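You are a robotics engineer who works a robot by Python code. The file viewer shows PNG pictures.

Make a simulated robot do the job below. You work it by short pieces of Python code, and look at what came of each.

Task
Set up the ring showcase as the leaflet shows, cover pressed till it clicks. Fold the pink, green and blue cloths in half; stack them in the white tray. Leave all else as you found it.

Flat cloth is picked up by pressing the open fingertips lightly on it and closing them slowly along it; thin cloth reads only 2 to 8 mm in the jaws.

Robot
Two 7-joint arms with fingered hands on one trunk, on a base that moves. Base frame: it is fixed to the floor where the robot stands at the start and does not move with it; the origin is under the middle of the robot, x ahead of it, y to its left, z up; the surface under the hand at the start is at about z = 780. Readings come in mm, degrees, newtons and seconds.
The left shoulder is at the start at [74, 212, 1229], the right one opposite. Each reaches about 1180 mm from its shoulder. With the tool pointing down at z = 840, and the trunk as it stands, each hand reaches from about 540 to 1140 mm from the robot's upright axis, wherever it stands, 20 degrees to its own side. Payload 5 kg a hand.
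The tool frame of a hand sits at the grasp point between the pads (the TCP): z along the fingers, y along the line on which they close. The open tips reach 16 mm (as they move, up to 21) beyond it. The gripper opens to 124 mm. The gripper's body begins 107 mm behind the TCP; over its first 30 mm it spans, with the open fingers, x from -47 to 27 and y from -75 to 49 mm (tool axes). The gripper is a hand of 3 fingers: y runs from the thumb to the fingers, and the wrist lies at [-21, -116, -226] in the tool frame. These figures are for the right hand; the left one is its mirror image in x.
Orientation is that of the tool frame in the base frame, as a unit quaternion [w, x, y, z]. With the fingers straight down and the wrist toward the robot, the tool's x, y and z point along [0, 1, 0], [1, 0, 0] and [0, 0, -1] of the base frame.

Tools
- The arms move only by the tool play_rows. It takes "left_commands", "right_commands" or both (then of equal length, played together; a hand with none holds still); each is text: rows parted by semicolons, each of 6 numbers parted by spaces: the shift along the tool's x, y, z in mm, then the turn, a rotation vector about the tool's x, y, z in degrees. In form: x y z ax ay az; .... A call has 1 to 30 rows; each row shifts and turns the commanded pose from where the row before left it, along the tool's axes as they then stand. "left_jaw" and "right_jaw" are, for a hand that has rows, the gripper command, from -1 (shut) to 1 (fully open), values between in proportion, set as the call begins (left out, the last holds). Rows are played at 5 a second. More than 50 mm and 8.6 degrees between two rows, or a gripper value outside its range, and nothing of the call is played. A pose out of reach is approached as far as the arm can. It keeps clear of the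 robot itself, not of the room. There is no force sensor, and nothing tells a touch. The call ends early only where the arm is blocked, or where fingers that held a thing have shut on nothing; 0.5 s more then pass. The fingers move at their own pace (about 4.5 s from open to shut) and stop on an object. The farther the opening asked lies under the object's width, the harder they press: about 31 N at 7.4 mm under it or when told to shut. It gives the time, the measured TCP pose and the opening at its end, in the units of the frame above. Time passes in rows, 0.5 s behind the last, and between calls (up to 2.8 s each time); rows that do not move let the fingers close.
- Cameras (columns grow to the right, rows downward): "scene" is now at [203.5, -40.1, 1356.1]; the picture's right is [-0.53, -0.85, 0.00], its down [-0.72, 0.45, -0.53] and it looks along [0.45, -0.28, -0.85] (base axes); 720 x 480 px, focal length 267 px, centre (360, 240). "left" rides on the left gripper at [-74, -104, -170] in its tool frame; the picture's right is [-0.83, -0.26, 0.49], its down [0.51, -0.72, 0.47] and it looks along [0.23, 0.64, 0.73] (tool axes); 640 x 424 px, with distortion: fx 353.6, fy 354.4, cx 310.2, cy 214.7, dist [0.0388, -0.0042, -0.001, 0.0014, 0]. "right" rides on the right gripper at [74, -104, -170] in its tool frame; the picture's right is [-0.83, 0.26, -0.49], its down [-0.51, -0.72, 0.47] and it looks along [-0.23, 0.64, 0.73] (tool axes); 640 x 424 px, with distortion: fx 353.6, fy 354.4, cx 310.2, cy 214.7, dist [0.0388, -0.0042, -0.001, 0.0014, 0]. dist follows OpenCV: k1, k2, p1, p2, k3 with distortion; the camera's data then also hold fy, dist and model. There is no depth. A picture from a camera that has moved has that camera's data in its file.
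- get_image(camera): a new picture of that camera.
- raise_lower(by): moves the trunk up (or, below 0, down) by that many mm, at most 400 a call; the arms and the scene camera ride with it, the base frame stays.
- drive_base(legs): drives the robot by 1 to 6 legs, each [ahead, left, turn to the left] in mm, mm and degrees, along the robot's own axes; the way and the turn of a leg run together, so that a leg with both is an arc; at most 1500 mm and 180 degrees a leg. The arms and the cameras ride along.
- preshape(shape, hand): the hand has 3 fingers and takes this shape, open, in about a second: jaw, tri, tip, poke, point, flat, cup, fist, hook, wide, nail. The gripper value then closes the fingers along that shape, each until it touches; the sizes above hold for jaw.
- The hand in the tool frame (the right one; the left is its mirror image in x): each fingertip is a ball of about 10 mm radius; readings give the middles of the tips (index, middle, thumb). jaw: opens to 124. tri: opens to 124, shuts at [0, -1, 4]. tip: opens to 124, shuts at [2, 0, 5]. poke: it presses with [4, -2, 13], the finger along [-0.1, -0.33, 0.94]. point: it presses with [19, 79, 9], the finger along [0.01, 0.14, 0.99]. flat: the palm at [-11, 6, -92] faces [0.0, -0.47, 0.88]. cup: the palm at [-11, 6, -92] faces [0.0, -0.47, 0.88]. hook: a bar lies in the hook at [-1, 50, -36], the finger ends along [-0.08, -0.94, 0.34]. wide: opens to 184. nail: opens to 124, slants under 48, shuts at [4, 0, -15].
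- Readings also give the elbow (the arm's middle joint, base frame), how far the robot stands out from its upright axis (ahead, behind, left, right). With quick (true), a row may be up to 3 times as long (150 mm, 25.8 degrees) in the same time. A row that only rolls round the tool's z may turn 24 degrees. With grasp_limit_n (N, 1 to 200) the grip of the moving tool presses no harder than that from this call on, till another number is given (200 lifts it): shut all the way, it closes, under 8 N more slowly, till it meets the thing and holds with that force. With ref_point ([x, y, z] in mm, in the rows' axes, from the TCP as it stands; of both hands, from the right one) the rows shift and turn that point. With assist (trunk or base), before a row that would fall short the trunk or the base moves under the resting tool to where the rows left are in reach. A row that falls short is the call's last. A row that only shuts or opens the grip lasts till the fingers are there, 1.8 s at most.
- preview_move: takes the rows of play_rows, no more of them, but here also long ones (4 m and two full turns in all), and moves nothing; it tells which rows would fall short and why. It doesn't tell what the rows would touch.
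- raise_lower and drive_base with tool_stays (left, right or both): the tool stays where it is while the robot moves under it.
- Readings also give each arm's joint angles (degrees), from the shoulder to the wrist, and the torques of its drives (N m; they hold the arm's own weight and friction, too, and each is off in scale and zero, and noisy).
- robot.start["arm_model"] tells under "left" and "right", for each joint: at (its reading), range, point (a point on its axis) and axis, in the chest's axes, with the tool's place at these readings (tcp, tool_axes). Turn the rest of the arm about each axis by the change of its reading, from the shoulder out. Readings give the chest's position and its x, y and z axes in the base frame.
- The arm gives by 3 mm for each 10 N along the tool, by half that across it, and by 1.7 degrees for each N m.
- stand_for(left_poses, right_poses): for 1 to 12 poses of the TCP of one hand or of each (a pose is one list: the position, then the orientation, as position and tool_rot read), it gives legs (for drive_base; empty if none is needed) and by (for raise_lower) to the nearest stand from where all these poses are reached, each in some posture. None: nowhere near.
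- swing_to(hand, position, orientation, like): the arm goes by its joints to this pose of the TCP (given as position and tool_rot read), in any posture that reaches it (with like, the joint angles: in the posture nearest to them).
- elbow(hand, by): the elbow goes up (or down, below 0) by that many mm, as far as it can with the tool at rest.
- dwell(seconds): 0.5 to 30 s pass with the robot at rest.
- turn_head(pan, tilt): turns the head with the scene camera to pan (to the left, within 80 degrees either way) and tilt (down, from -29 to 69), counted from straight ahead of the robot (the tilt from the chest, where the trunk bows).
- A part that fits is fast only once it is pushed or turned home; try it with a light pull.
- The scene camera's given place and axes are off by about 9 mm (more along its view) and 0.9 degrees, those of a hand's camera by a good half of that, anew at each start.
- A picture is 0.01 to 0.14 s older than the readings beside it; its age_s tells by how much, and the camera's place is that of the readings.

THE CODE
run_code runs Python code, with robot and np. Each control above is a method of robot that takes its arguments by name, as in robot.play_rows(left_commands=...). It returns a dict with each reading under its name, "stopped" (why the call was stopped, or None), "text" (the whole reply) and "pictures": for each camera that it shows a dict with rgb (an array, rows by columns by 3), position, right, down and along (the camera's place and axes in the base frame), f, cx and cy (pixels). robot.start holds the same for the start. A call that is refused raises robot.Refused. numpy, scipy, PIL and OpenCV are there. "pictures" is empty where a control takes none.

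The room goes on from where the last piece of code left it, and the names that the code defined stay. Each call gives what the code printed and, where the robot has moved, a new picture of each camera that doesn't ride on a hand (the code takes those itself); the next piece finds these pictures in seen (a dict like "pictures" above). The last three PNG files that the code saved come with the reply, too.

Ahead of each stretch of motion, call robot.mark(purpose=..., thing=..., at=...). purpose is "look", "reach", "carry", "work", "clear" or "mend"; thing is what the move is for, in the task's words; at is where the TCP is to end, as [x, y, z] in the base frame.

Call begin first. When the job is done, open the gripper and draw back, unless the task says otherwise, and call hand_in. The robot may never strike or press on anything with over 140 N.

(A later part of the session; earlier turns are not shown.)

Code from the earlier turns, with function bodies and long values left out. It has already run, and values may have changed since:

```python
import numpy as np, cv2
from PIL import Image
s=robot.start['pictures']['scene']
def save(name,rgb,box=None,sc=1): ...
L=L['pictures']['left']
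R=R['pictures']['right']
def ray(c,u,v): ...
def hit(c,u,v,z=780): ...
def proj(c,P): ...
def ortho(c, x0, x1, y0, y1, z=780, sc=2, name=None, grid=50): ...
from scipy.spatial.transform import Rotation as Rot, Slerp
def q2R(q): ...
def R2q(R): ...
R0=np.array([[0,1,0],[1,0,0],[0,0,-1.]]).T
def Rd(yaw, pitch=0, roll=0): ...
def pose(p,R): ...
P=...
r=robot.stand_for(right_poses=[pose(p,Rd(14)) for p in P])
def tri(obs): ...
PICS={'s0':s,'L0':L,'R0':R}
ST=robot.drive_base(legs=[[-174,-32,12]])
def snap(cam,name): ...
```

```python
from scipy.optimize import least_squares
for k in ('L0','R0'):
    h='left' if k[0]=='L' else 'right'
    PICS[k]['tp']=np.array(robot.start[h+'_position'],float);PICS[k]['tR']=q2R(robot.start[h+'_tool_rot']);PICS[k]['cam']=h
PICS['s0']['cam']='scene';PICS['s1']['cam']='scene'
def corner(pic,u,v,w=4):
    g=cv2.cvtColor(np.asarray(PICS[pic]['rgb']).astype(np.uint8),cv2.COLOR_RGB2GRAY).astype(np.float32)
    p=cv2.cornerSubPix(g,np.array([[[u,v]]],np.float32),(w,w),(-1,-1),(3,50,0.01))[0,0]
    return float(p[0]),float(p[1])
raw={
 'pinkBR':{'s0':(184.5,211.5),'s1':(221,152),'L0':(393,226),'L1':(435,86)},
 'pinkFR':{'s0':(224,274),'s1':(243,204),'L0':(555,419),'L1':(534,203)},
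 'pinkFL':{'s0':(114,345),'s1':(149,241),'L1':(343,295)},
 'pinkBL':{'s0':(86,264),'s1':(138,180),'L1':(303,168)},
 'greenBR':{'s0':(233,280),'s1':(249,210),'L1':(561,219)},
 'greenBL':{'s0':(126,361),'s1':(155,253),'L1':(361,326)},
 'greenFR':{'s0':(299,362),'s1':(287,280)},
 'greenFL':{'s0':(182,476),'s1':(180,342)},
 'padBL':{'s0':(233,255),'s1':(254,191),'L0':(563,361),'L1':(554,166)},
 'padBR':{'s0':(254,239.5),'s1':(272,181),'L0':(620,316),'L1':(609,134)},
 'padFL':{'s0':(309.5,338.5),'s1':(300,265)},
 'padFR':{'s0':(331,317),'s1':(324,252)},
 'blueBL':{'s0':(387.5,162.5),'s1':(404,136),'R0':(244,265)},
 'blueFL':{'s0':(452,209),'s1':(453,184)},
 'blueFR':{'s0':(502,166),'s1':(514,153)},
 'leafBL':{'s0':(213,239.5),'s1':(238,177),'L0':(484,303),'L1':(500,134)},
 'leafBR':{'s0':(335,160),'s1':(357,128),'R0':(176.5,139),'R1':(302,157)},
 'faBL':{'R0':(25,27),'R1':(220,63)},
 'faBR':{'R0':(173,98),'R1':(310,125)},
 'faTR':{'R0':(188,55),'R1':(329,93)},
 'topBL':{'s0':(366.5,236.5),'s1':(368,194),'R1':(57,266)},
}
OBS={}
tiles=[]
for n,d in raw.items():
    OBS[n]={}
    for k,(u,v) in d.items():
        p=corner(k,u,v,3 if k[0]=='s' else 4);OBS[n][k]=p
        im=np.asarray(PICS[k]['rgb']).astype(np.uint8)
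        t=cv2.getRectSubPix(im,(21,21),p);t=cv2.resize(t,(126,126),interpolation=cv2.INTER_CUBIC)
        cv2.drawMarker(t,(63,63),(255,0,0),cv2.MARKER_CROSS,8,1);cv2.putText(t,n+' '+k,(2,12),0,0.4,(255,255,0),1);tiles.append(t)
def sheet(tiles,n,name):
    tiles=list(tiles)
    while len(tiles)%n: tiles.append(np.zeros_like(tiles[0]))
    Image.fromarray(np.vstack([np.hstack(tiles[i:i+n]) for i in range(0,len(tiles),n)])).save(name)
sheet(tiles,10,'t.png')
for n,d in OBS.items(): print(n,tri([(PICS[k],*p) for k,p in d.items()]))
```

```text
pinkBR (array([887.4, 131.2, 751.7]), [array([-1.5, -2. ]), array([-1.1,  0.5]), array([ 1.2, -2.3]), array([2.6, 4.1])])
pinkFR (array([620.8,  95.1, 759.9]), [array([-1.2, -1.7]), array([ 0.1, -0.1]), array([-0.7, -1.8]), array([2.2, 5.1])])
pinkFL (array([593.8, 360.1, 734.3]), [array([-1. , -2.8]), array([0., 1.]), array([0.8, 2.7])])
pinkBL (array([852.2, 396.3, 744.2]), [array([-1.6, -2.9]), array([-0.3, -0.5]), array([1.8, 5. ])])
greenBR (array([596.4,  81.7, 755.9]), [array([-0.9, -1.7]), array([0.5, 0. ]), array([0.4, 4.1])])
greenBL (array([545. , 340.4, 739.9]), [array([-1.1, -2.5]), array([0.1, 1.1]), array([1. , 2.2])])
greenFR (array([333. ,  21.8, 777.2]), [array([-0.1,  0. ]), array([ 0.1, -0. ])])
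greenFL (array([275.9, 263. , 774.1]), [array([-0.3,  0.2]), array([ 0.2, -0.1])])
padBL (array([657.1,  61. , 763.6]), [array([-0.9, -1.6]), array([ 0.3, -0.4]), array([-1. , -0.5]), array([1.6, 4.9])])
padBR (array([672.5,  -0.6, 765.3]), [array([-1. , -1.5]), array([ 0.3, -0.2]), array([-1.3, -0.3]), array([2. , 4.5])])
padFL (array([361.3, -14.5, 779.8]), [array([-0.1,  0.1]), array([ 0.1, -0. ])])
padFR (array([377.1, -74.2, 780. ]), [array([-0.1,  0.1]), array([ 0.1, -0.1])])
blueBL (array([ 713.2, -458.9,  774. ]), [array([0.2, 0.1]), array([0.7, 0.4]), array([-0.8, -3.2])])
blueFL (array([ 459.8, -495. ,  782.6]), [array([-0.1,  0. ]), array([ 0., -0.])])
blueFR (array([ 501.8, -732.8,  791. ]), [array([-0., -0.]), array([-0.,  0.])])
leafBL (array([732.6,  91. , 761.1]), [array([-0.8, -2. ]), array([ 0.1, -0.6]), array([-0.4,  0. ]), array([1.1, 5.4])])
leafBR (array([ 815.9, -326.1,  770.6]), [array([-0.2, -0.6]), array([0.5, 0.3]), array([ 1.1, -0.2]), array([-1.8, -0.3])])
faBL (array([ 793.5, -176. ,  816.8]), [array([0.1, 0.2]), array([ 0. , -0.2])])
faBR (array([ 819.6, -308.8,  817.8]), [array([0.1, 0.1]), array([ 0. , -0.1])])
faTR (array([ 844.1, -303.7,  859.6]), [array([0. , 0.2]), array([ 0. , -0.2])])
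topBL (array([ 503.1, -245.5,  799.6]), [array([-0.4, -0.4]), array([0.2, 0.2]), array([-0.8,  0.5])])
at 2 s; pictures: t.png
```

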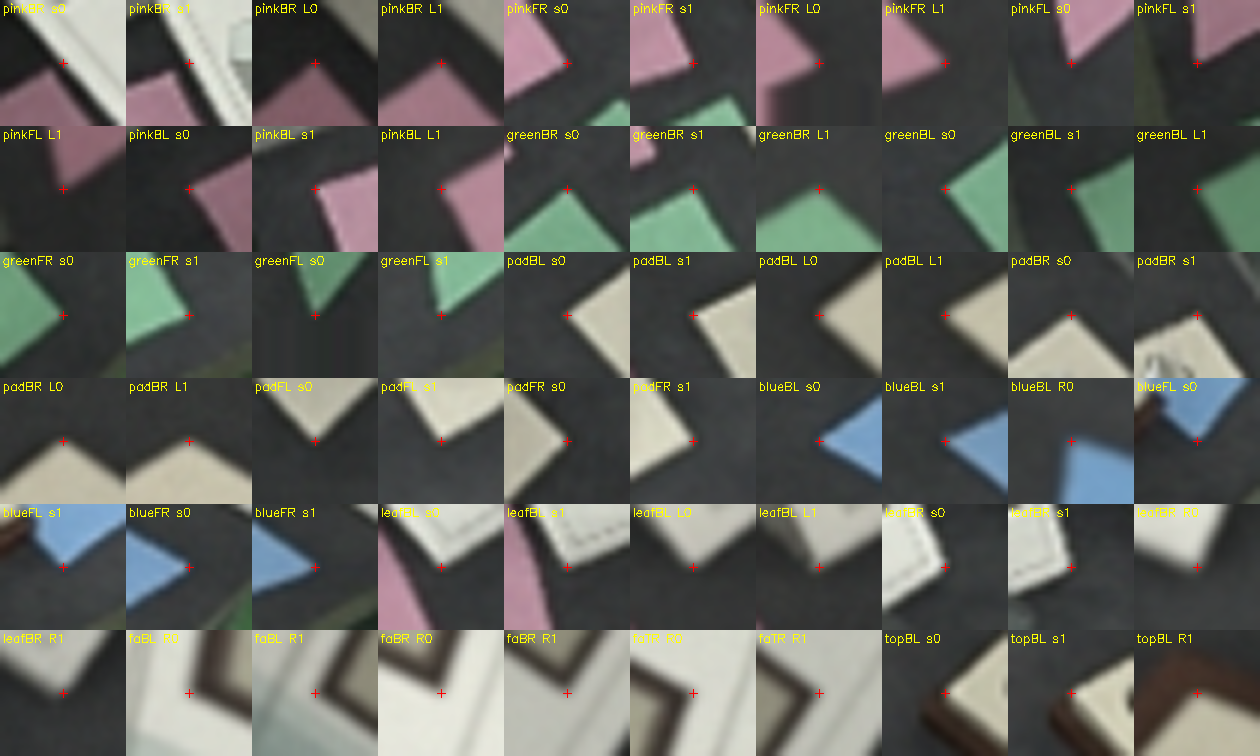

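```python
OBS['pinkBR']['s0']=tuple(np.array(OBS['pinkBR']['s0'])+[-1.8,0.9]);OBS['pinkBR']['s1']=tuple(np.array(OBS['pinkBR']['s1'])+[-3,1.5])
# cone tips and hole centres
OBS['tipA']={'R1':(29.5,87.5),'s0':(220+512/6-.5,160+404/6-.5)}
OBS['tipB']={'R1':(93.5,115),'s0':(220+590/6-.5,160+323/6-.5)}
OBS['tipC']={'R1':(46,169),'s0':(220+712/6-.5,160+407/6-.5)}
OBS['tipD']={'R1':(185.5,196),'s0':(220+808/6-.5,160+225/6-.5)}
for i,(a,b) in enumerate([((143,624),(973,448)),((258,671),(1042,386)),((364,714),(1106,328)),((461,755),(1166,271))]):
    OBS['hole%d'%(i+1)]={'R1':(a[0]/2-.25,a[1]/2-.25),'s0':(220+b[0]/6-.42,160+b[1]/6-.42)}
GROUP={}
for n in OBS:
    if n[:4] in('pink','gree','blue'): GROUP[n]=('table',1.0,1.0)
    if n[:3]=='pad': GROUP[n]=('table',2.0,1.5)
    if n[:4]=='leaf': GROUP[n]=('table',0,2.0)
    if n[:4] in('hole','topB'): GROUP[n]=('top',0,0.2)
    if n[:3]=='tip': GROUP[n]=('tip',0,0.2)
GZ={'table':780.,'top':805.,'tip':820.}
CAL={'scene':np.zeros(6),'left':np.zeros(6),'right':np.zeros(6)}
PE={}
def adj(c,e,pe=None):
    M=np.stack([c['right'],c['down'],c['along']],1).astype(float)
    U,_,Vt=np.linalg.svd(M);M=U@Vt
    p=np.array(c['position'],float)+M@e[:3];M2=M@Rot.from_rotvec(np.radians(e[3:])).as_matrix()
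    if pe is not None:
        o=c.get('tp',p);Q=Rot.from_rotvec(np.radians(pe[3:])).as_matrix()
        p=o+Q@(p-o)+pe[:3];M2=Q@M2
    d=dict(c);d.update(position=p,right=M2[:,0],down=M2[:,1],along=M2[:,2]);return d
def C(k,usepe=True):
    c=PICS[k];return adj(c,CAL[c['cam']],PE.get(k) if usepe else None)
PTS={}
TOOLOBS=[]  # (pic, point in tool frame, (u,v), sigma px)
def BA(verbose=True,pes=(0.7,0.12)):
    names=[n for n in OBS if len(OBS[n])>=2 or n in GROUP];pics=sorted({k for n in names for k in OBS[n]});gz=list(GZ)
    cams=['scene','left','right']
    for n in names:
        if n not in PTS:
            PTS[n]=tri([(C(k),*p) for k,p in OBS[n].items()])[0] if len(OBS[n])>1 else hit(C(list(OBS[n])[0]),*list(OBS[n].values())[0],GZ[GROUP[n][0]])
    x0=np.concatenate([CAL[c] for c in cams]+[PE.get(k,np.zeros(6)) for k in pics]+[PTS[n] for n in names]+[[GZ[g] for g in gz]]+[np.zeros(3)])
    byp={k:[(i,OBS[n][k]) for i,n in enumerate(names) if k in OBS[n]] for k in pics}
    def un(x):
        cal=dict(zip(cams,x[:18].reshape(3,6)));pe=dict(zip(pics,x[18:18+6*len(pics)].reshape(-1,6)))
        o=18+6*len(pics);P=x[o:o+3*len(names)].reshape(-1,3);g=dict(zip(gz,x[o+3*len(names):-3]));return cal,pe,P,g,x[-3:]
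    def f(x,det=False):
        cal,pe,P,g,lo=un(x);r=[];D={}
        for k in pics:
            cam=PICS[k]['cam'];e=pe[k].copy()
            if cam=='left': e[:3]+=lo
            c=adj(PICS[k],cal[cam],e);idx=[i for i,_ in byp[k]];uv=np.array([p for _,p in byp[k]])
            d=proj(c,P[idx])-uv;D[k]={names[i]:np.round(dd,1) for i,dd in zip(idx,d)};r.append(d.ravel()/0.4)
            if cam=='scene': r.append(pe[k]/np.array([3,3,3,.15,.15,.15]))
            else: r.append(pe[k]/np.array([pes[0]]*3+[pes[1]]*3))
        for k,pt,uv,sg in TOOLOBS:
            c=adj(PICS[k],cal[PICS[k]['cam']]);d=proj(c,c['tp']+c['tR']@np.array(pt))[0]-uv;r.append(d/sg);D.setdefault('tool',[]).append(np.round(d,1))
        r.append(cal['scene']/np.array([6,6,9,.7,.7,.7]));r.append(cal['left']/np.array([3,3,5,.4,.4,.4]));r.append(cal['right']/np.array([3,3,5,.4,.4,.4]));r.append(lo/3)
        r.append([(P[i,2]-g[GROUP[n][0]]-GROUP[n][1])/GROUP[n][2] for i,n in enumerate(names) if n in GROUP])
        r.append([(g['table']-780)/10])
        return D if det else np.concatenate(r)
    so=least_squares(f,x0,loss='soft_l1',f_scale=2.0,max_nfev=40)
    cal,pe,P,g,lo=un(so.x);CAL.update(cal);PE.update(pe);PTS.update(dict(zip(names,P)));GZ.update(g)
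    globals()['LO']=lo
    cov=np.linalg.pinv(so.jac.T@so.jac);sd=np.sqrt(np.diag(cov))
    if verbose:
        print('cost',so.cost,{k:np.round(v,2).tolist() for k,v in cal.items()},'sd',np.round(sd[:18],2).tolist(),{k:round(v,1) for k,v in g.items()},np.round(sd[-3-len(gz):-3],1),'lo',lo)
        D=f(so.x,True)
        for k in D:
            if k=='tool': print(k,D[k]);continue
            print(k,np.round(pe[k],2).tolist(),{n:d.tolist() for n,d in D[k].items() if np.abs(d).max()>0.7})
BA()
for n,p in PTS.items(): print(n,p)
```

```text
cost 10.196552855567457 {'scene': [-0.69, -1.46, -1.35, -0.05, -0.23, 0.99], 'left': [0.93, 0.39, -2.1, -0.07, 0.29, 0.18], 'right': [-0.77, -1.37, 0.6, 0.2, -0.31, -0.05]} sd [3.69, 3.53, 4.25, 0.21, 0.24, 0.25, 2.81, 2.59, 3.76, 0.26, 0.31, 0.23, 2.53, 2.54, 3.37, 0.29, 0.3, 0.27] {'table': np.float64(776.5), 'top': np.float64(802.7), 'tip': np.float64(829.2)} [4.  4.3 4. ] lo [-0.9 -0.9 -0.1]
L0 [0.0, -0.01, 0.06, -0.0, -0.01, -0.01] {}
L1 [-0.05, -0.04, -0.07, -0.01, 0.02, -0.01] {}
R0 [0.15, -0.01, -0.2, -0.02, 0.01, -0.02] {}
R1 [-0.11, 0.06, 0.2, 0.04, 0.01, 0.04] {}
s0 [0.06, -0.35, 0.22, 0.03, -0.01, -0.01] {}
s1 [0.14, 0.42, 0.1, -0.0, -0.0, -0.02] {}
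pinkBR [863.9 129.1 777.2]
pinkFR [614.1  93.4 777. ]
pinkFL [574.9 339.2 777.2]
pinkBL [826.5 376.5 777.5]
greenBR [586.4  80.5 777.3]
greenBL [531.7 323.7 777.6]
greenFR [338.9  26.9 777.4]
greenFL [284.5 270.  777.4]
padBL [649.7  59.5 779.1]
padBR [664.7  -0.6 779.2]
padFL [367.4 -10.  778.5]
padFR [382.4 -70.4 778.4]
blueBL [ 709.8 -457.   777.1]
blueFL [ 459.8 -494.7  777.4]
blueFR [ 502.4 -741.3  777.5]
leafBL [722.6  88.2 778.3]
leafBR [ 809.  -323.4  778.4]
faBL [ 796.9 -169.5  813.9]
faBR [ 824.3 -303.7  814.1]
faTR [ 849.2 -298.5  856.3]
topBL [ 503.  -243.1  802.7]
tipA [ 590.8 -122.4  829.2]
tipB [ 609.2 -166.5  829.2]
tipC [ 545.  -188.2  829.2]
tipD [ 604.4 -271.3  829.2]
hole1 [ 484.5 -275.6  802.7]
hole2 [ 494.3 -317.5  802.7]
hole3 [ 504.4 -359.6  802.7]
hole4 [ 514.3 -401.6  802.7]
at 2 s; pictures: none, as the robot has not moved
```

```python
def circ(c,r,n=48):
    t=np.linspace(0,2*np.pi,n,endpoint=False);return np.array(c)+r*np.stack([np.cos(t),np.sin(t),0*t],1)
def zoom(k,box,sc,curves=(),name=None,pts=(),gamma=1.0,ticks=True):
    c=C(k);x0,y0,x1,y1=[int(b) for b in box]
    im=np.array(Image.fromarray(np.asarray(c['rgb']).astype(np.uint8)).crop((x0,y0,x1,y1)).resize((int((x1-x0)*sc),int((y1-y0)*sc)),Image.BICUBIC))
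    if gamma!=1: im=(255*(im/255.)**gamma).astype(np.uint8)
    im=np.ascontiguousarray(im)
    for P in curves:
        for u,v in proj(c,P): cv2.circle(im,(int(round((u-x0+.5)*sc-.5)),int(round((v-y0+.5)*sc-.5))),1,(255,0,0),-1)
    for P in pts:
        u,v=proj(c,P)[0];cv2.drawMarker(im,(int(round((u-x0+.5)*sc-.5)),int(round((v-y0+.5)*sc-.5))),(0,255,0),cv2.MARKER_CROSS,11,1)
    if ticks:
        st=10 if sc>=4 else 50
        for u in range(-(-x0//st)*st,x1,st):
            X=int((u-x0+.5)*sc);cv2.line(im,(X,0),(X,5),(255,255,0),1);cv2.putText(im,str(u),(X-10,16),0,0.35,(255,255,0),1)
        for v in range(-(-y0//st)*st,y1,st):
            Y=int((v-y0+.5)*sc);cv2.line(im,(0,Y),(5,Y),(255,255,0),1);cv2.putText(im,str(v),(7,Y+4),0,0.35,(255,255,0),1)
    if name: Image.fromarray(im).save(name)
    return im
T=GZ['table']
cur=[]
for n in 'AC':
    p=PTS['tip'+n];cur+=[circ([p[0],p[1],T],12.5),circ([p[0],p[1],T+15],12.5)]
zoom('R1',(0,75,125,225),8,cur,'a.png')
zoom('R1',(30,250,270,400),5,[circ(PTS['hole1'],12.5),circ(PTS['hole3'],12.5)],'b.png',gamma=0.7)
a=zoom('L1',(580,140,640,190),12);b=zoom('L0',(580,345,640,395),12)
Image.fromarray(np.hstack([a,b])).save('c.png')
```

```text
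at 2 s; pictures: a.png, b.png, c.png
```

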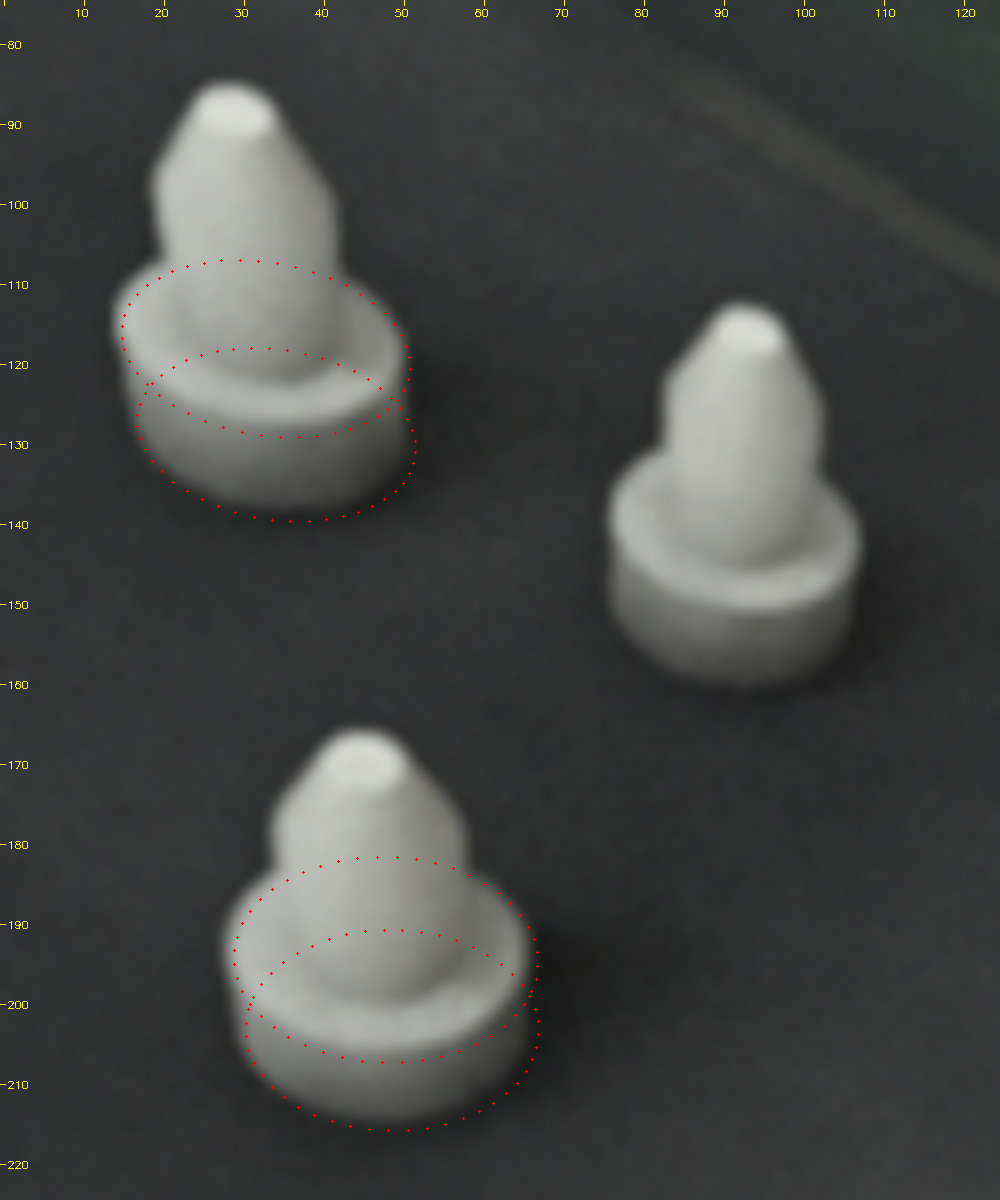

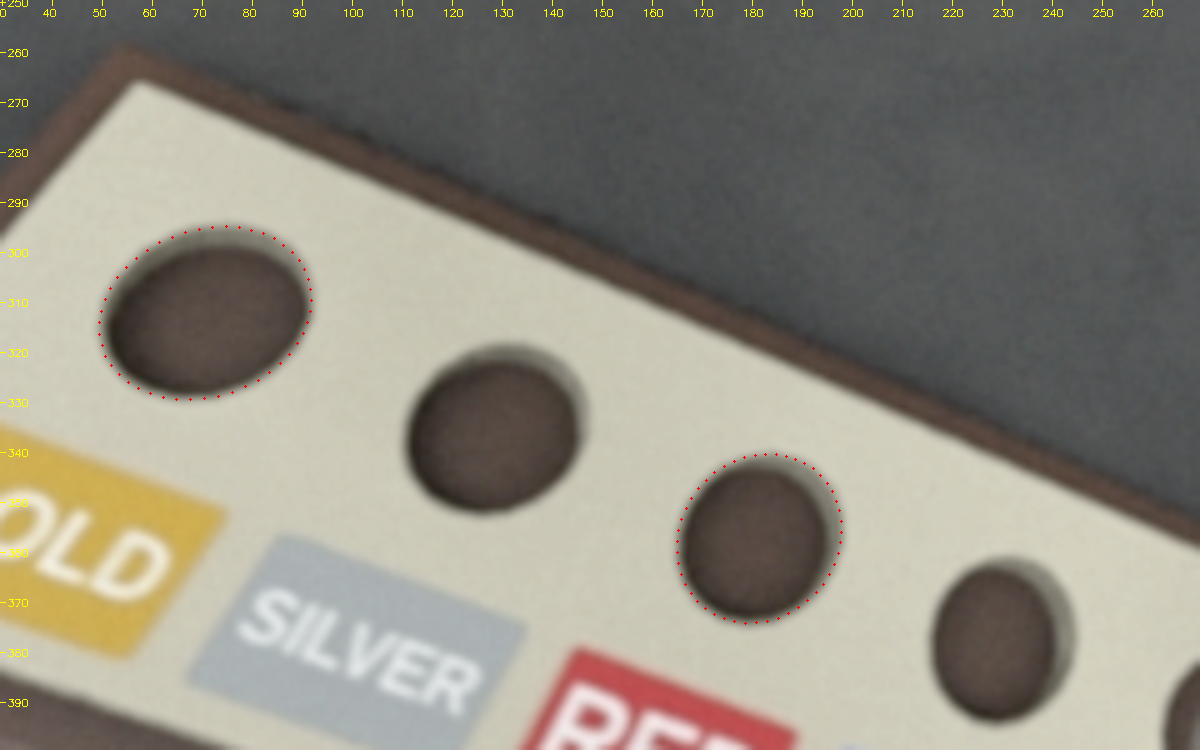

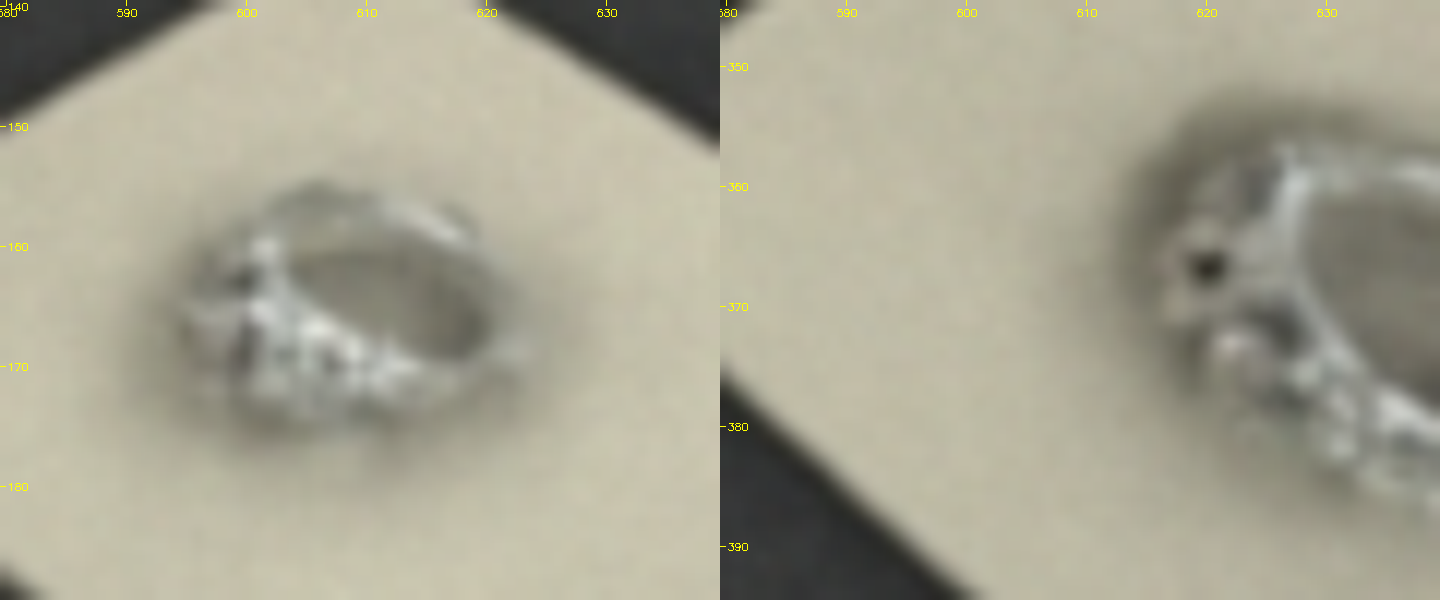

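```python
from scipy.ndimage import map_coordinates, gaussian_filter
def gray(k):
    if 'g' not in PICS[k]: PICS[k]['g']=np.asarray(PICS[k]['rgb']).astype(float)@[.3,.55,.15]
    return PICS[k]['g']
def edge_along(g,p,n,w=3.0,sign=0):
    t=np.arange(-w-1,w+1.01,0.25);tt=np.array([-n[1],n[0]])
    v=np.mean([map_coordinates(g,[p[1]+t*n[1]+o*tt[1],p[0]+t*n[0]+o*tt[0]],order=1,mode='nearest') for o in(-.7,0,.7)],0)
    d=gaussian_filter(np.gradient(v),2.0)*4
    d=np.abs(d) if sign==0 else d*sign
    i=4+np.argmax(d[4:-4]);
    if i<=4 or i>=len(d)-5: return None,0
    den=d[i-1]-2*d[i]+d[i+1];o=0.5*(d[i-1]-d[i+1])/den if den<0 else 0
    return t[i]+o*.25,d[i]
SH=dict(rf=12.,hf=16.5,rs=7.5,hs=41.,rt=3.5,ht=52.)
def cone_outline(c,b,sh,ax=(0,0,1),parts=('foot','shaft','tip')):
    # returns image points and outward normals of the silhouette; b: middle of the foot's underside
    ax=np.array(ax,float);ax/=np.linalg.norm(ax);b=np.array(b,float)
    v=np.array(c['position'])-b;e1=v-ax*(v@ax);dist=np.linalg.norm(e1);e1/=dist;e2=np.cross(ax,e1)
    P=[];Q=[];lab=[]
    def pt(r,h,a): return b+ax*h+r*(np.cos(a)*e1+np.sin(a)*e2)
    def arc(r,h,A,l):
        for a in np.radians(A): P.append(pt(r,h,a));Q.append(pt(r,h,a+.01));lab.append(l)
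    arc(sh['rf'],0,np.arange(-75,76,10),'bot')
    arc(sh['rf'],sh['hf'],np.r_[95:126:10,235:266:10],'topback')
    arc(sh['rf'],sh['hf'],np.arange(-65,66,13),'topfront')
    a0=np.arccos(sh['rf']/dist)
    for f in(.3,.5,.7):
        for sg in(1,-1): P.append(pt(sh['rf'],sh['hf']*f,sg*a0));Q.append(pt(sh['rf'],sh['hf']*f-sg*.1,sg*a0+0));lab.append('side')
    a0=np.arccos(sh['rs']/dist)
    for f in(.7,.8,.9):
        h=sh['hf']+(sh['hs']-sh['hf'])*f
        for sg in(1,-1): P.append(pt(sh['rs'],h,sg*a0));Q.append(pt(sh['rs'],h-sg*.1,sg*a0));lab.append('shaft')
    arc(sh['rt'],sh['ht'],np.arange(140,221,16),'tip')
    k=(sh['rs']-sh['rt'])/(sh['ht']-sh['hs']);ha=sh['hs']+sh['rs']/k;ca=np.clip(k*(ha-v@ax)/dist,-1,1);a0=np.arccos(ca)
    for f in(.3,.5,.7):
        h=sh['hs']+(sh['ht']-sh['hs'])*f
        for sg in(1,-1): P.append(pt(k*(ha-h),h,sg*a0));Q.append(pt(k*(ha-h-.1*-sg*-1*-1),h-sg*.1,sg*a0) if False else pt(k*(ha-(h-sg*.1)),h-sg*.1,sg*a0));lab.append('taper')
    uv=proj(c,P);t=proj(c,Q)-uv;n=np.stack([t[:,1],-t[:,0]],1);n/=np.linalg.norm(n,axis=1)[:,None]
    hs=(np.array(P)-b)@ax;cen=proj(c,b+np.outer(hs,ax));n*=np.sign(((uv-cen)*n).sum(1))[:,None]
    return uv,n,np.array(lab),np.array(P)
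def fit_cones(items,free=(),z=None,it=5,w0=3.5):
    # items: list of (name,[pics],xy)
    sh=dict(SH);x=np.concatenate([np.array(i[2],float)[:2] for i in items]+[[sh[f] for f in free]])
    z=GZ['table'] if z is None else z
    def mod(x):
        s2=dict(sh);s2.update(zip(free,x[2*len(items):]))
        return [(k,)+cone_outline(C(k),[x[2*i],x[2*i+1],z],s2) for i,itx in enumerate(items) for k in itx[1]]
    for j in range(it):
        M=mod(x);E=[]
        for k,uv,n,lab,_ in M:
            e=[edge_along(gray(k),p,nn,w0 if j<2 else 2.0,-1) for p,nn in zip(uv,n)]
            ok=np.array([a is not None and b>3 for a,b in e]);E.append((ok,uv+n*np.array([a or 0 for a,b in e])[:,None],n))
        f=lambda x:np.concatenate([(((m[1]-e[1])*e[2]).sum(1))[e[0]] for m,e in zip(mod(x),E)])
        so=least_squares(f,x,loss='soft_l1',f_scale=.3);x=so.x
    return {itx[0]:x[2*i:2*i+2] for i,itx in enumerate(items)},dict(zip(free,np.round(x[2*len(items):],2))),round(float(np.std(so.fun)),2),len(so.fun)
res=fit_cones([(n,['R1'],PTS['tip'+n]) for n in 'ABCD'],free=('rf','hf','rs','hs','rt','ht'));print(res)
SH.update({k:float(v) for k,v in res[1].items()});CONE=res[0]
CONE['E']=hit(C('s0'),220+711/6-.4,160+627/6-.4,GZ['tip'])[:2];print(CONE['E'])
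zoom('R1',(0,75,210,240),6,[cone_outline(C('R1'),[*CONE[n],T],SH)[3] for n in 'ABCD'],'a.png')
def fit_circle(ks,c0,r0,sign=1,free_r=True,arc=None,it=4,w0=3.,thr=3,free_z=False):
    x=np.array([c0[0],c0[1],r0,c0[2]],float);A=np.radians(np.arange(0,360,7.5) if arc is None else arc);U=np.stack([np.cos(A),np.sin(A),0*A],1)
    def mod(x,k): return proj(C(k),np.array([x[0],x[1],x[3] if free_z else c0[2]])+(x[2] if free_r else r0)*U)
    for j in range(it):
        E=[]
        for k in ks:
            uv=mod(x,k);t=proj(C(k),np.array([x[0],x[1],x[3]])+x[2]*(U+.01*np.stack([-U[:,1],U[:,0],0*A],1)))-uv;n=np.stack([t[:,1],-t[:,0]],1);n/=np.linalg.norm(n,axis=1)[:,None]
            n*=np.sign(((uv-proj(C(k),[x[0],x[1],x[3]]))*n).sum(1))[:,None]
            e=[edge_along(gray(k),p,nn,w0 if j<2 else 1.5,sign) for p,nn in zip(uv,n)]
            E.append((np.array([a is not None and b>thr for a,b in e]),uv+n*np.array([a or 0 for a,b in e])[:,None],n))
        f=lambda x:np.concatenate([(((mod(x,k)-e[1])*e[2]).sum(1))[e[0]] for k,e in zip(ks,E)]+[[.001*(x[2]-r0),.001*(x[3]-c0[2])]])
        so=least_squares(f,x,loss='soft_l1',f_scale=.3);x=so.x
    return np.round(x,2).tolist(),round(float(np.std(so.fun)),2),len(so.fun)
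for i in range(1,5): print(fit_circle(['R1'],PTS['hole%d'%i],12.4,w0=1.5))

def TP(h='right'): return np.array(ST[h+'_position'],float)
def TR(h='right'): return q2R(ST[h+'_tool_rot'])
def curve(p0,R0_,wps,blend):
    P=[np.array(p0,float)]+[np.array(w[0],float) for w in wps];Rs=[R0_]+[w[1] for w in wps]
    seg=[max(np.linalg.norm(P[i+1]-P[i]),np.degrees(Rot.from_matrix(Rs[i].T@Rs[i+1]).magnitude())*5.5,1e-3) for i in range(len(wps))]
    S=np.r_[0,np.cumsum(seg)];sl=Slerp(S,Rot.from_matrix(Rs));P=np.array(P)
    lin=lambda s:np.array([np.interp(s,S,P[:,j]) for j in range(3)])
    def at(s):
        p=lin(s)
        for i in range(1,len(S)-1):
            b=min(blend,seg[i-1]/2,seg[i]/2)
            if abs(s-S[i])<b:
                t=(s-S[i]+b)/(2*b);p=(1-t)**2*lin(S[i]-b)+2*t*(1-t)*P[i]+t*t*lin(S[i]+b)
        return p,sl(np.clip(s,0,S[-1])).as_matrix()
    return at,S[-1]
def profile(n):
    if n<=2: return np.arange(1,n+1)/n
    k=min(3,n//2);w=np.minimum(1,np.minimum(np.arange(n)+1,n-np.arange(n))/(k+.0));return np.cumsum(w)/w.sum()
def torows(p,R,poses):
    rows=[]
    for q,Q in poses:
        rows.append(np.r_[R.T@(q-p),np.degrees(Rot.from_matrix(R.T@Q).as_rotvec())]);p,R=q,Q
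    return rows
def txt(rows): return '; '.join(' '.join('%.3f'%v for v in r) for r in rows)
def plan(h,wps,step=40,blend=25,n=None):
    at,Ln=curve(TP(h),TR(h),wps,blend)
    if n is None:
        n=1
        while np.diff(np.r_[0,profile(n)]).max()*Ln>step: n+=1
    return torows(TP(h),TR(h),[at(s*Ln) for s in profile(n)])
def jv(mm): return float(np.clip(mm/62.-1,-1,1))
def show(h=('right',)):
    for x in h:
        R_=TR(x);print(x,'t',ST['time'],'p',TP(x),'yaw %.1f'%np.degrees(np.arctan2(R_[1,1],R_[0,1])),'z-axis',np.round(R_[:,2],3).tolist(),'gap',ST[x+'_finger_gap'],ST[x+'_fingertips'],'q',ST[x+'_joint angles'],'tau',ST[x+'_joint torques'],'stopped',ST['stopped'])
def play(h,rows,jaw=None,quiet=False,**kw):
    global ST
    a={h+'_commands':txt(rows)}
    if jaw is not None: a[h+'_jaw']=jv(jaw)
    ST=robot.play_rows(**a,**kw)
    if not quiet: show((h,))
    if ST['stopped']: print(ST['text'])
def go(h,wps,jaw=None,step=40,blend=25,n=None,pad=0,**kw):
    play(h,plan(h,wps,step,blend,n)+[np.zeros(6)]*pad,jaw,**kw)
def prev(h,wps,**kw):
    print(robot.preview_move(**{h+'_commands':txt(plan(h,wps,**kw))})['text'])
YAW=13.4;RW=Rd(YAW)
prev('right',[([604,-271,860],RW),([604,-271,810],RW),([524,-443,880],RW),([524,-443,820],RW),([460,-135,860],RW),([405,-33,790],RW),([625,22,790],RW)],step=50)
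```

```text
({'A': array([ 591.5, -120.6]), 'B': array([ 610.3, -165.2]), 'C': array([ 545.3, -186.6]), 'D': array([ 605.5, -270.7])}, {'rf': np.float64(12.27), 'hf': np.float64(14.99), 'rs': np.float64(7.5), 'hs': np.float64(36.99), 'rt': np.float64(3.05), 'ht': np.float64(49.88)}, 0.21, 235)
[ 459.6 -138.3]
([484.79, -275.65, 12.44, 802.69], 0.22, 50)
([494.68, -317.69, 12.41, 802.69], 0.19, 48)
([504.51, -359.76, 12.43, 802.68], 0.13, 50)
([514.36, -401.81, 12.42, 802.68], 0.1, 50)
every row is in reach
right fingertips at the last pose, as now bent (base frame): [[691.0, 48.0, 787.0], [698.0, 24.0, 786.0], [554.0, 6.0, 789.0]]
at 2 s; pictures: scene, a.png
```

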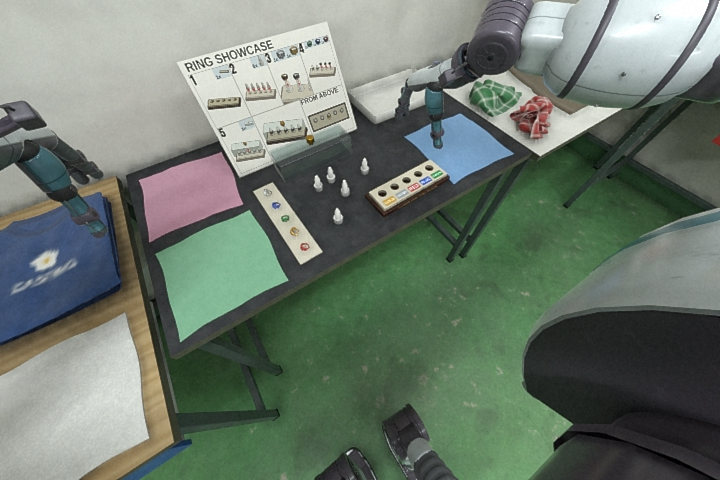

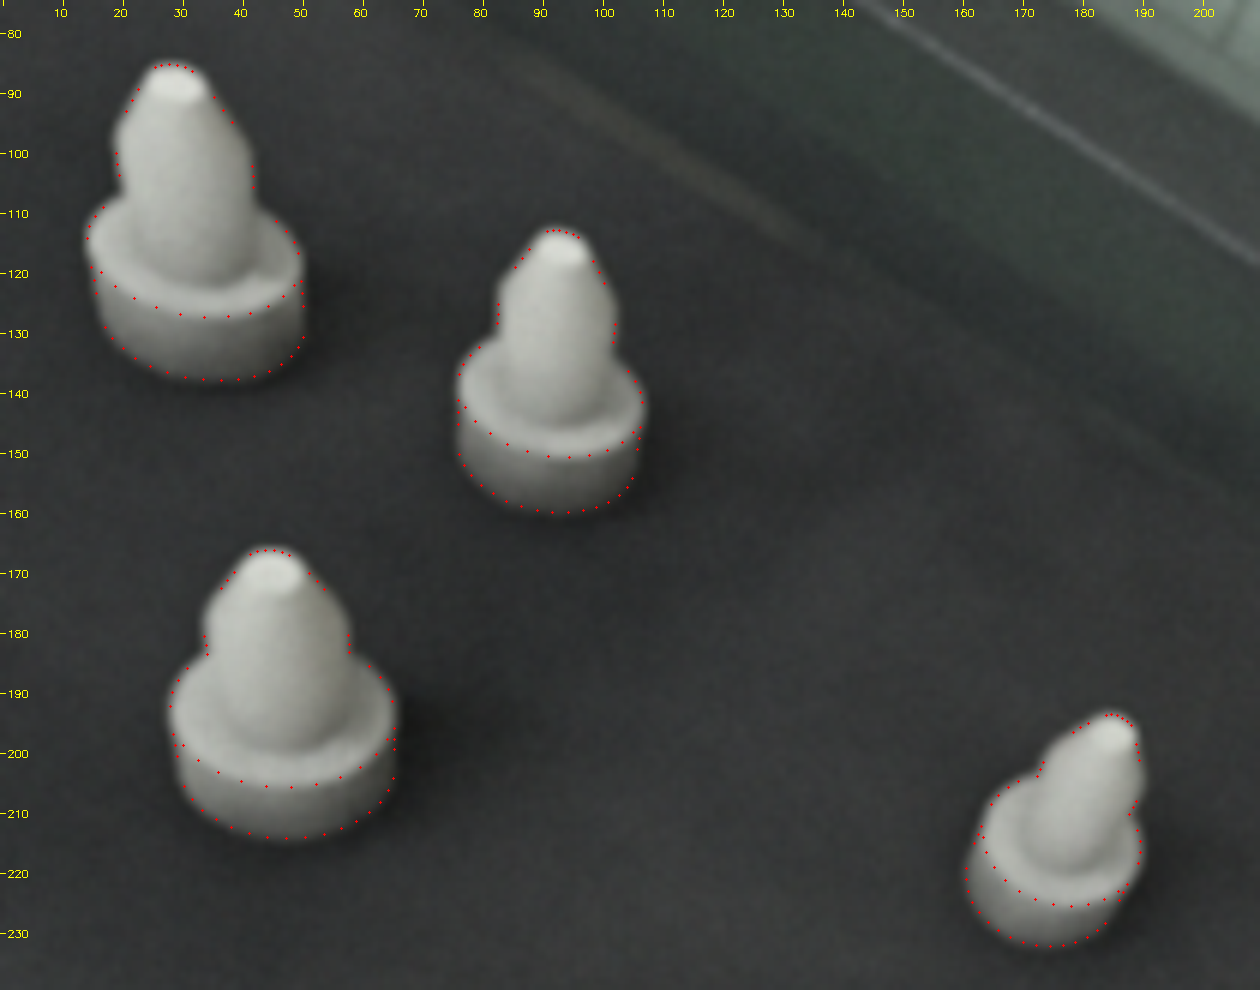

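```python
YAW=13.2;RW=Rd(YAW);XW=RW[:,0];YW=RW[:,1]
def tcp_for(xy,z,off=(-4,2),R=None):
    R=RW if R is None else R
    return np.array([xy[0],xy[1],z],float)-off[0]*R[:,0]-off[1]*R[:,1]
robot.mark(purpose='reach',thing='first cone',at=tcp_for(CONE['D'],T+33).tolist())
p=tcp_for(CONE['D'],855)
go('right',[(p+[0,0,25],RW),(p,RW)],jaw=36,n=14)
snap('right','R2');save('r.png',PICS['R2']['rgb'],None,2)
```

```text
right t 5.2 p [ 602.  -266.6  855.7] yaw 13.4 z-axis [0.002, 0.003, -1.0] gap 35.8 [[8.0, 28.9, 4.9], [-15.1, 26.9, 5.2], [-0.2, -27.8, 3.2]] q [53.6, 58.2, -27.2, 112.3, 44.3, -70.6, 33.4] tau [27.15, 20.25, 19.94, 5.74, -0.81, 1.26, 0.39] stopped None
at 5 s; pictures: scene, r.png
```

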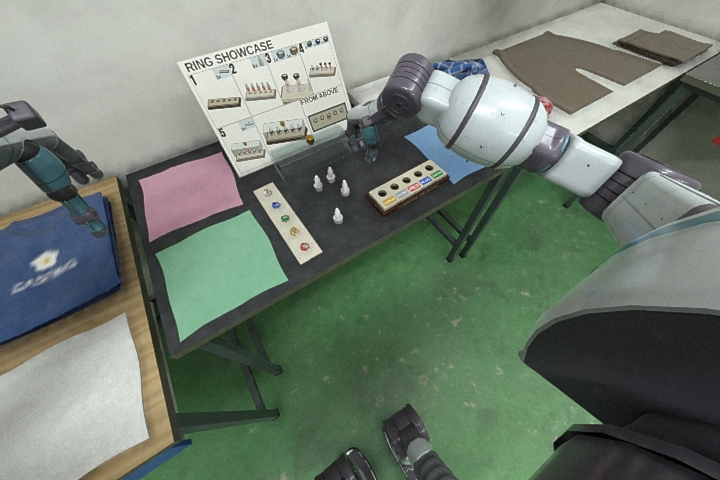

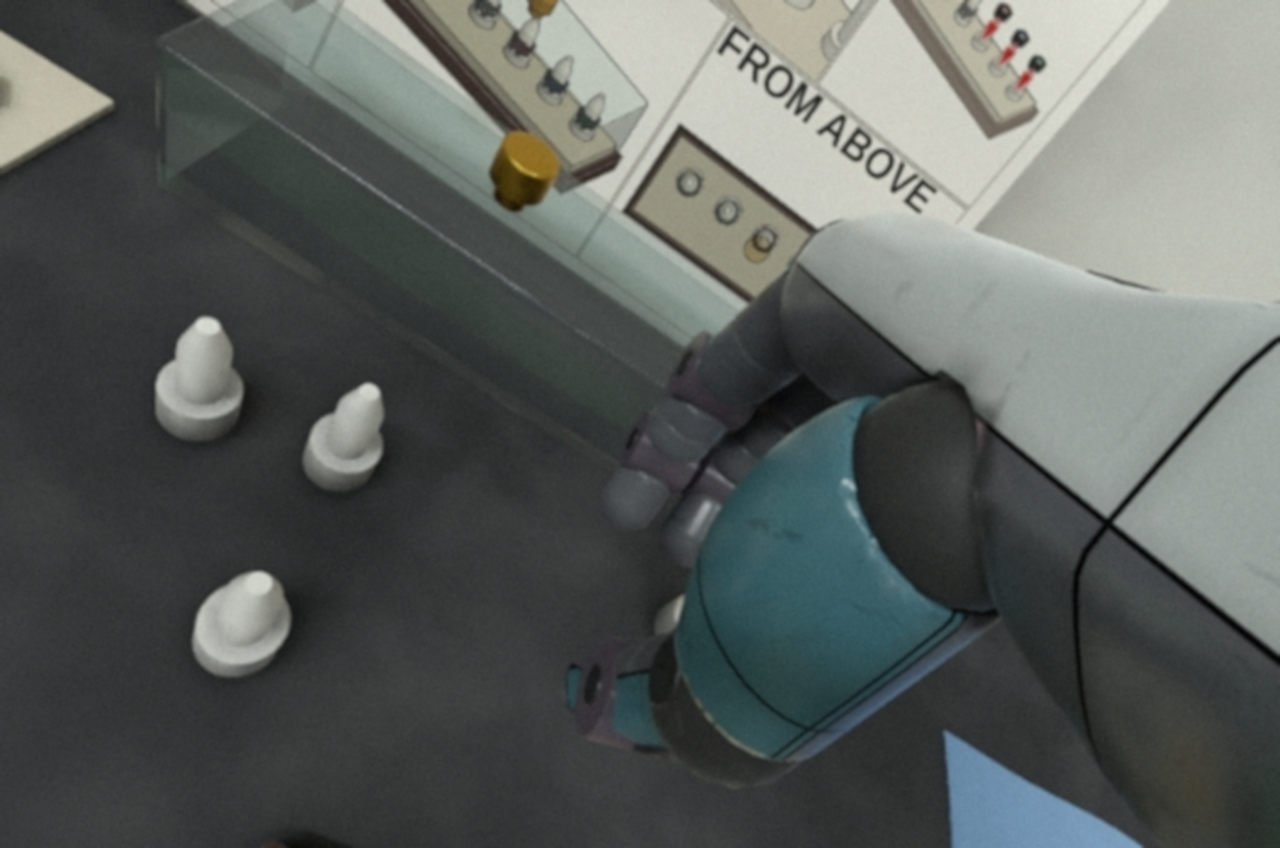

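```python
snap('scene','s2')
print({k:v for k,v in PICS['R2'].items() if k not in('rgb','g')})
zoom('R2',(60,140,420,424),4,[cone_outline(C('R2'),[*CONE[n],T],SH)[3] for n in 'ABCD'],'a.png',pts=[TP()+TR()@t for t in PICS['R2']['tips']])
zoom('s2',(300,100,440,230),8,[cone_outline(C('s2'),[*CONE[n],T],SH)[3][::4] for n in 'ABCD'],'b.png',pts=[TP()+TR()@t for t in PICS['R2']['tips']])
```

```text
{'position': array([ 482.8, -220.1, 1025.9]), 'right': array([ 0.4, -0.7,  0.5]), 'down': array([-0.6, -0.7, -0.5]), 'along': array([ 0.7, -0.1, -0.7]), 'f': 353.6, 'cx': 310.2, 'cy': 214.7, 'fy': 354.4, 'dist': array([ 0., -0., -0.,  0.,  0.]), 'model': 'radial', 'age_s': 0.075, 'tp': array([ 602. , -266.6,  855.7]), 'tR': array([[-0.2,  1. ,  0. ],
       [ 1. ,  0.2,  0. ],
       [ 0. ,  0. , -1. ]]), 'tips': array([[  8. ,  28.9,   4.9],
       [-15.1,  26.9,   5.2],
       [ -0.2, -27.8,   3.2]]), 'cam': 'right'}
at 5 s; pictures: a.png, b.png
```

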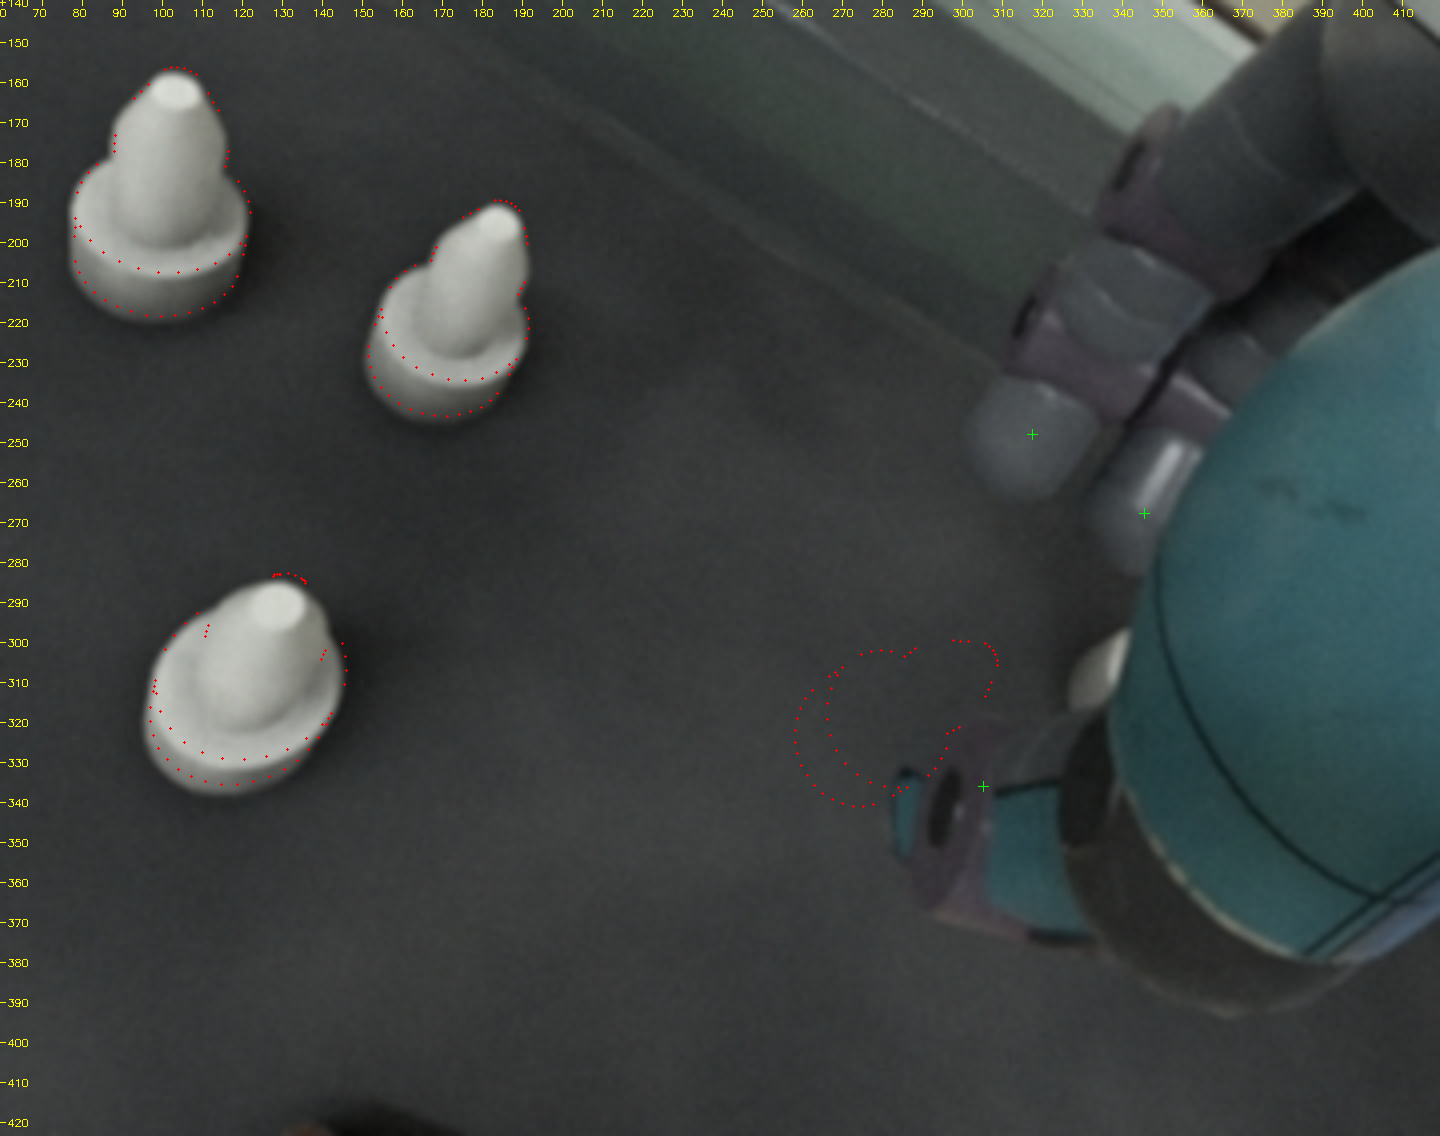

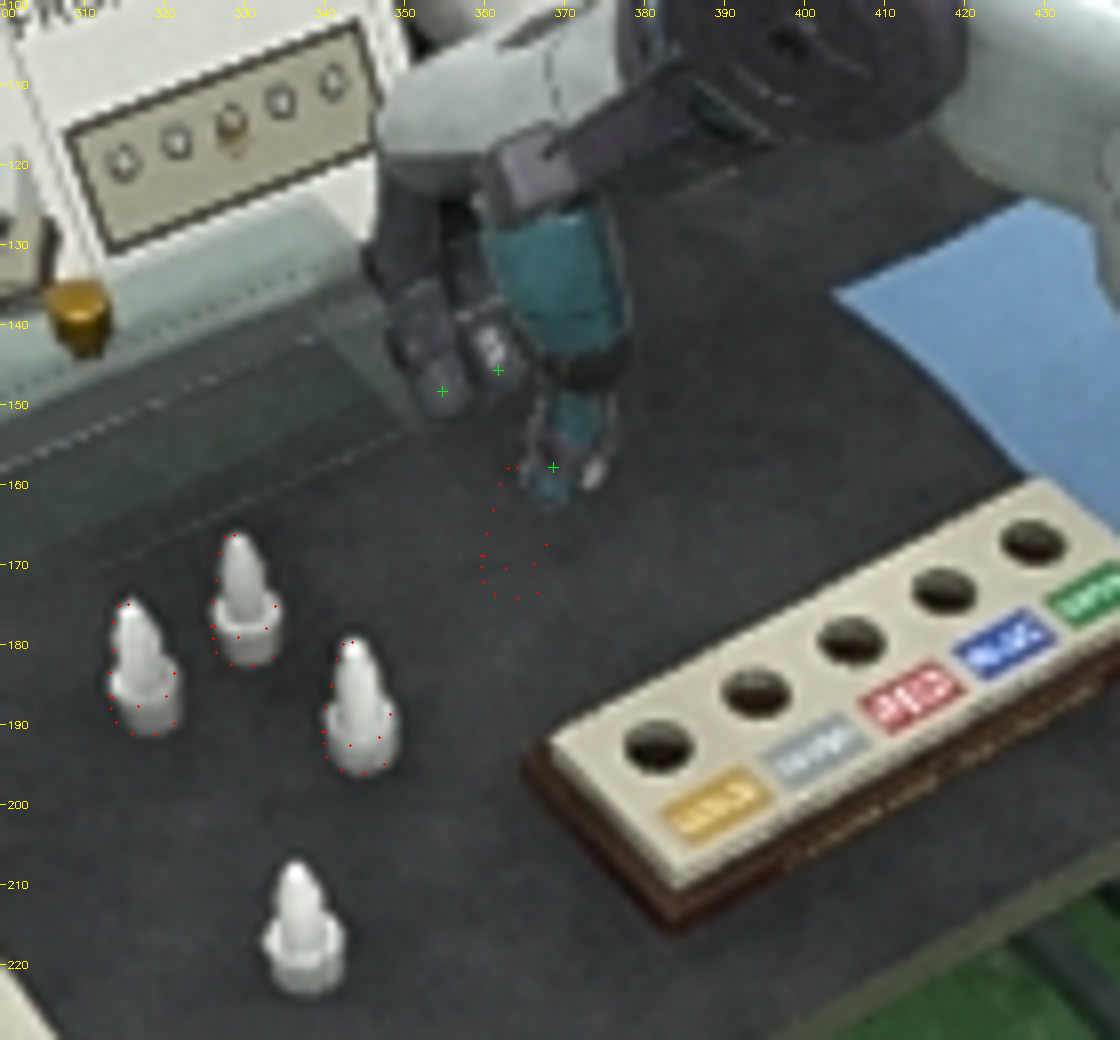

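```python
print(tri([(C('s2'),373.5,158.5),(C('R2'),333,308)]))
for z in (T,T+12,T+25,T+50): print(z,hit(C('s2'),373.5,158.5,z),hit(C('R2'),333,308,z))
a=zoom('s2',(350,135,395,175),16,gamma=.7);b=zoom('R2',(310,280,370,333),12,gamma=.7)
b=cv2.resize(b,(720,640));Image.fromarray(np.hstack([a,b])).save('a.png')
```

```text
(array([ 651.6, -314.3,  773.9]), [array([-2.3,  0.4]), array([5.6, 6.8])])
776.4643514004919 [ 647.7 -320.5  776.5] [ 651.4 -306.2  776.5]
788.4643514004919 [ 635.1 -314.9  788.5] [ 643.4 -302.   788.5]
801.4643514004919 [ 621.5 -308.7  801.5] [ 634.6 -297.4  801.5]
826.4643514004919 [ 595.3 -297.   826.5] [ 617.8 -288.6  826.5]
at 5 s; pictures: a.png
```

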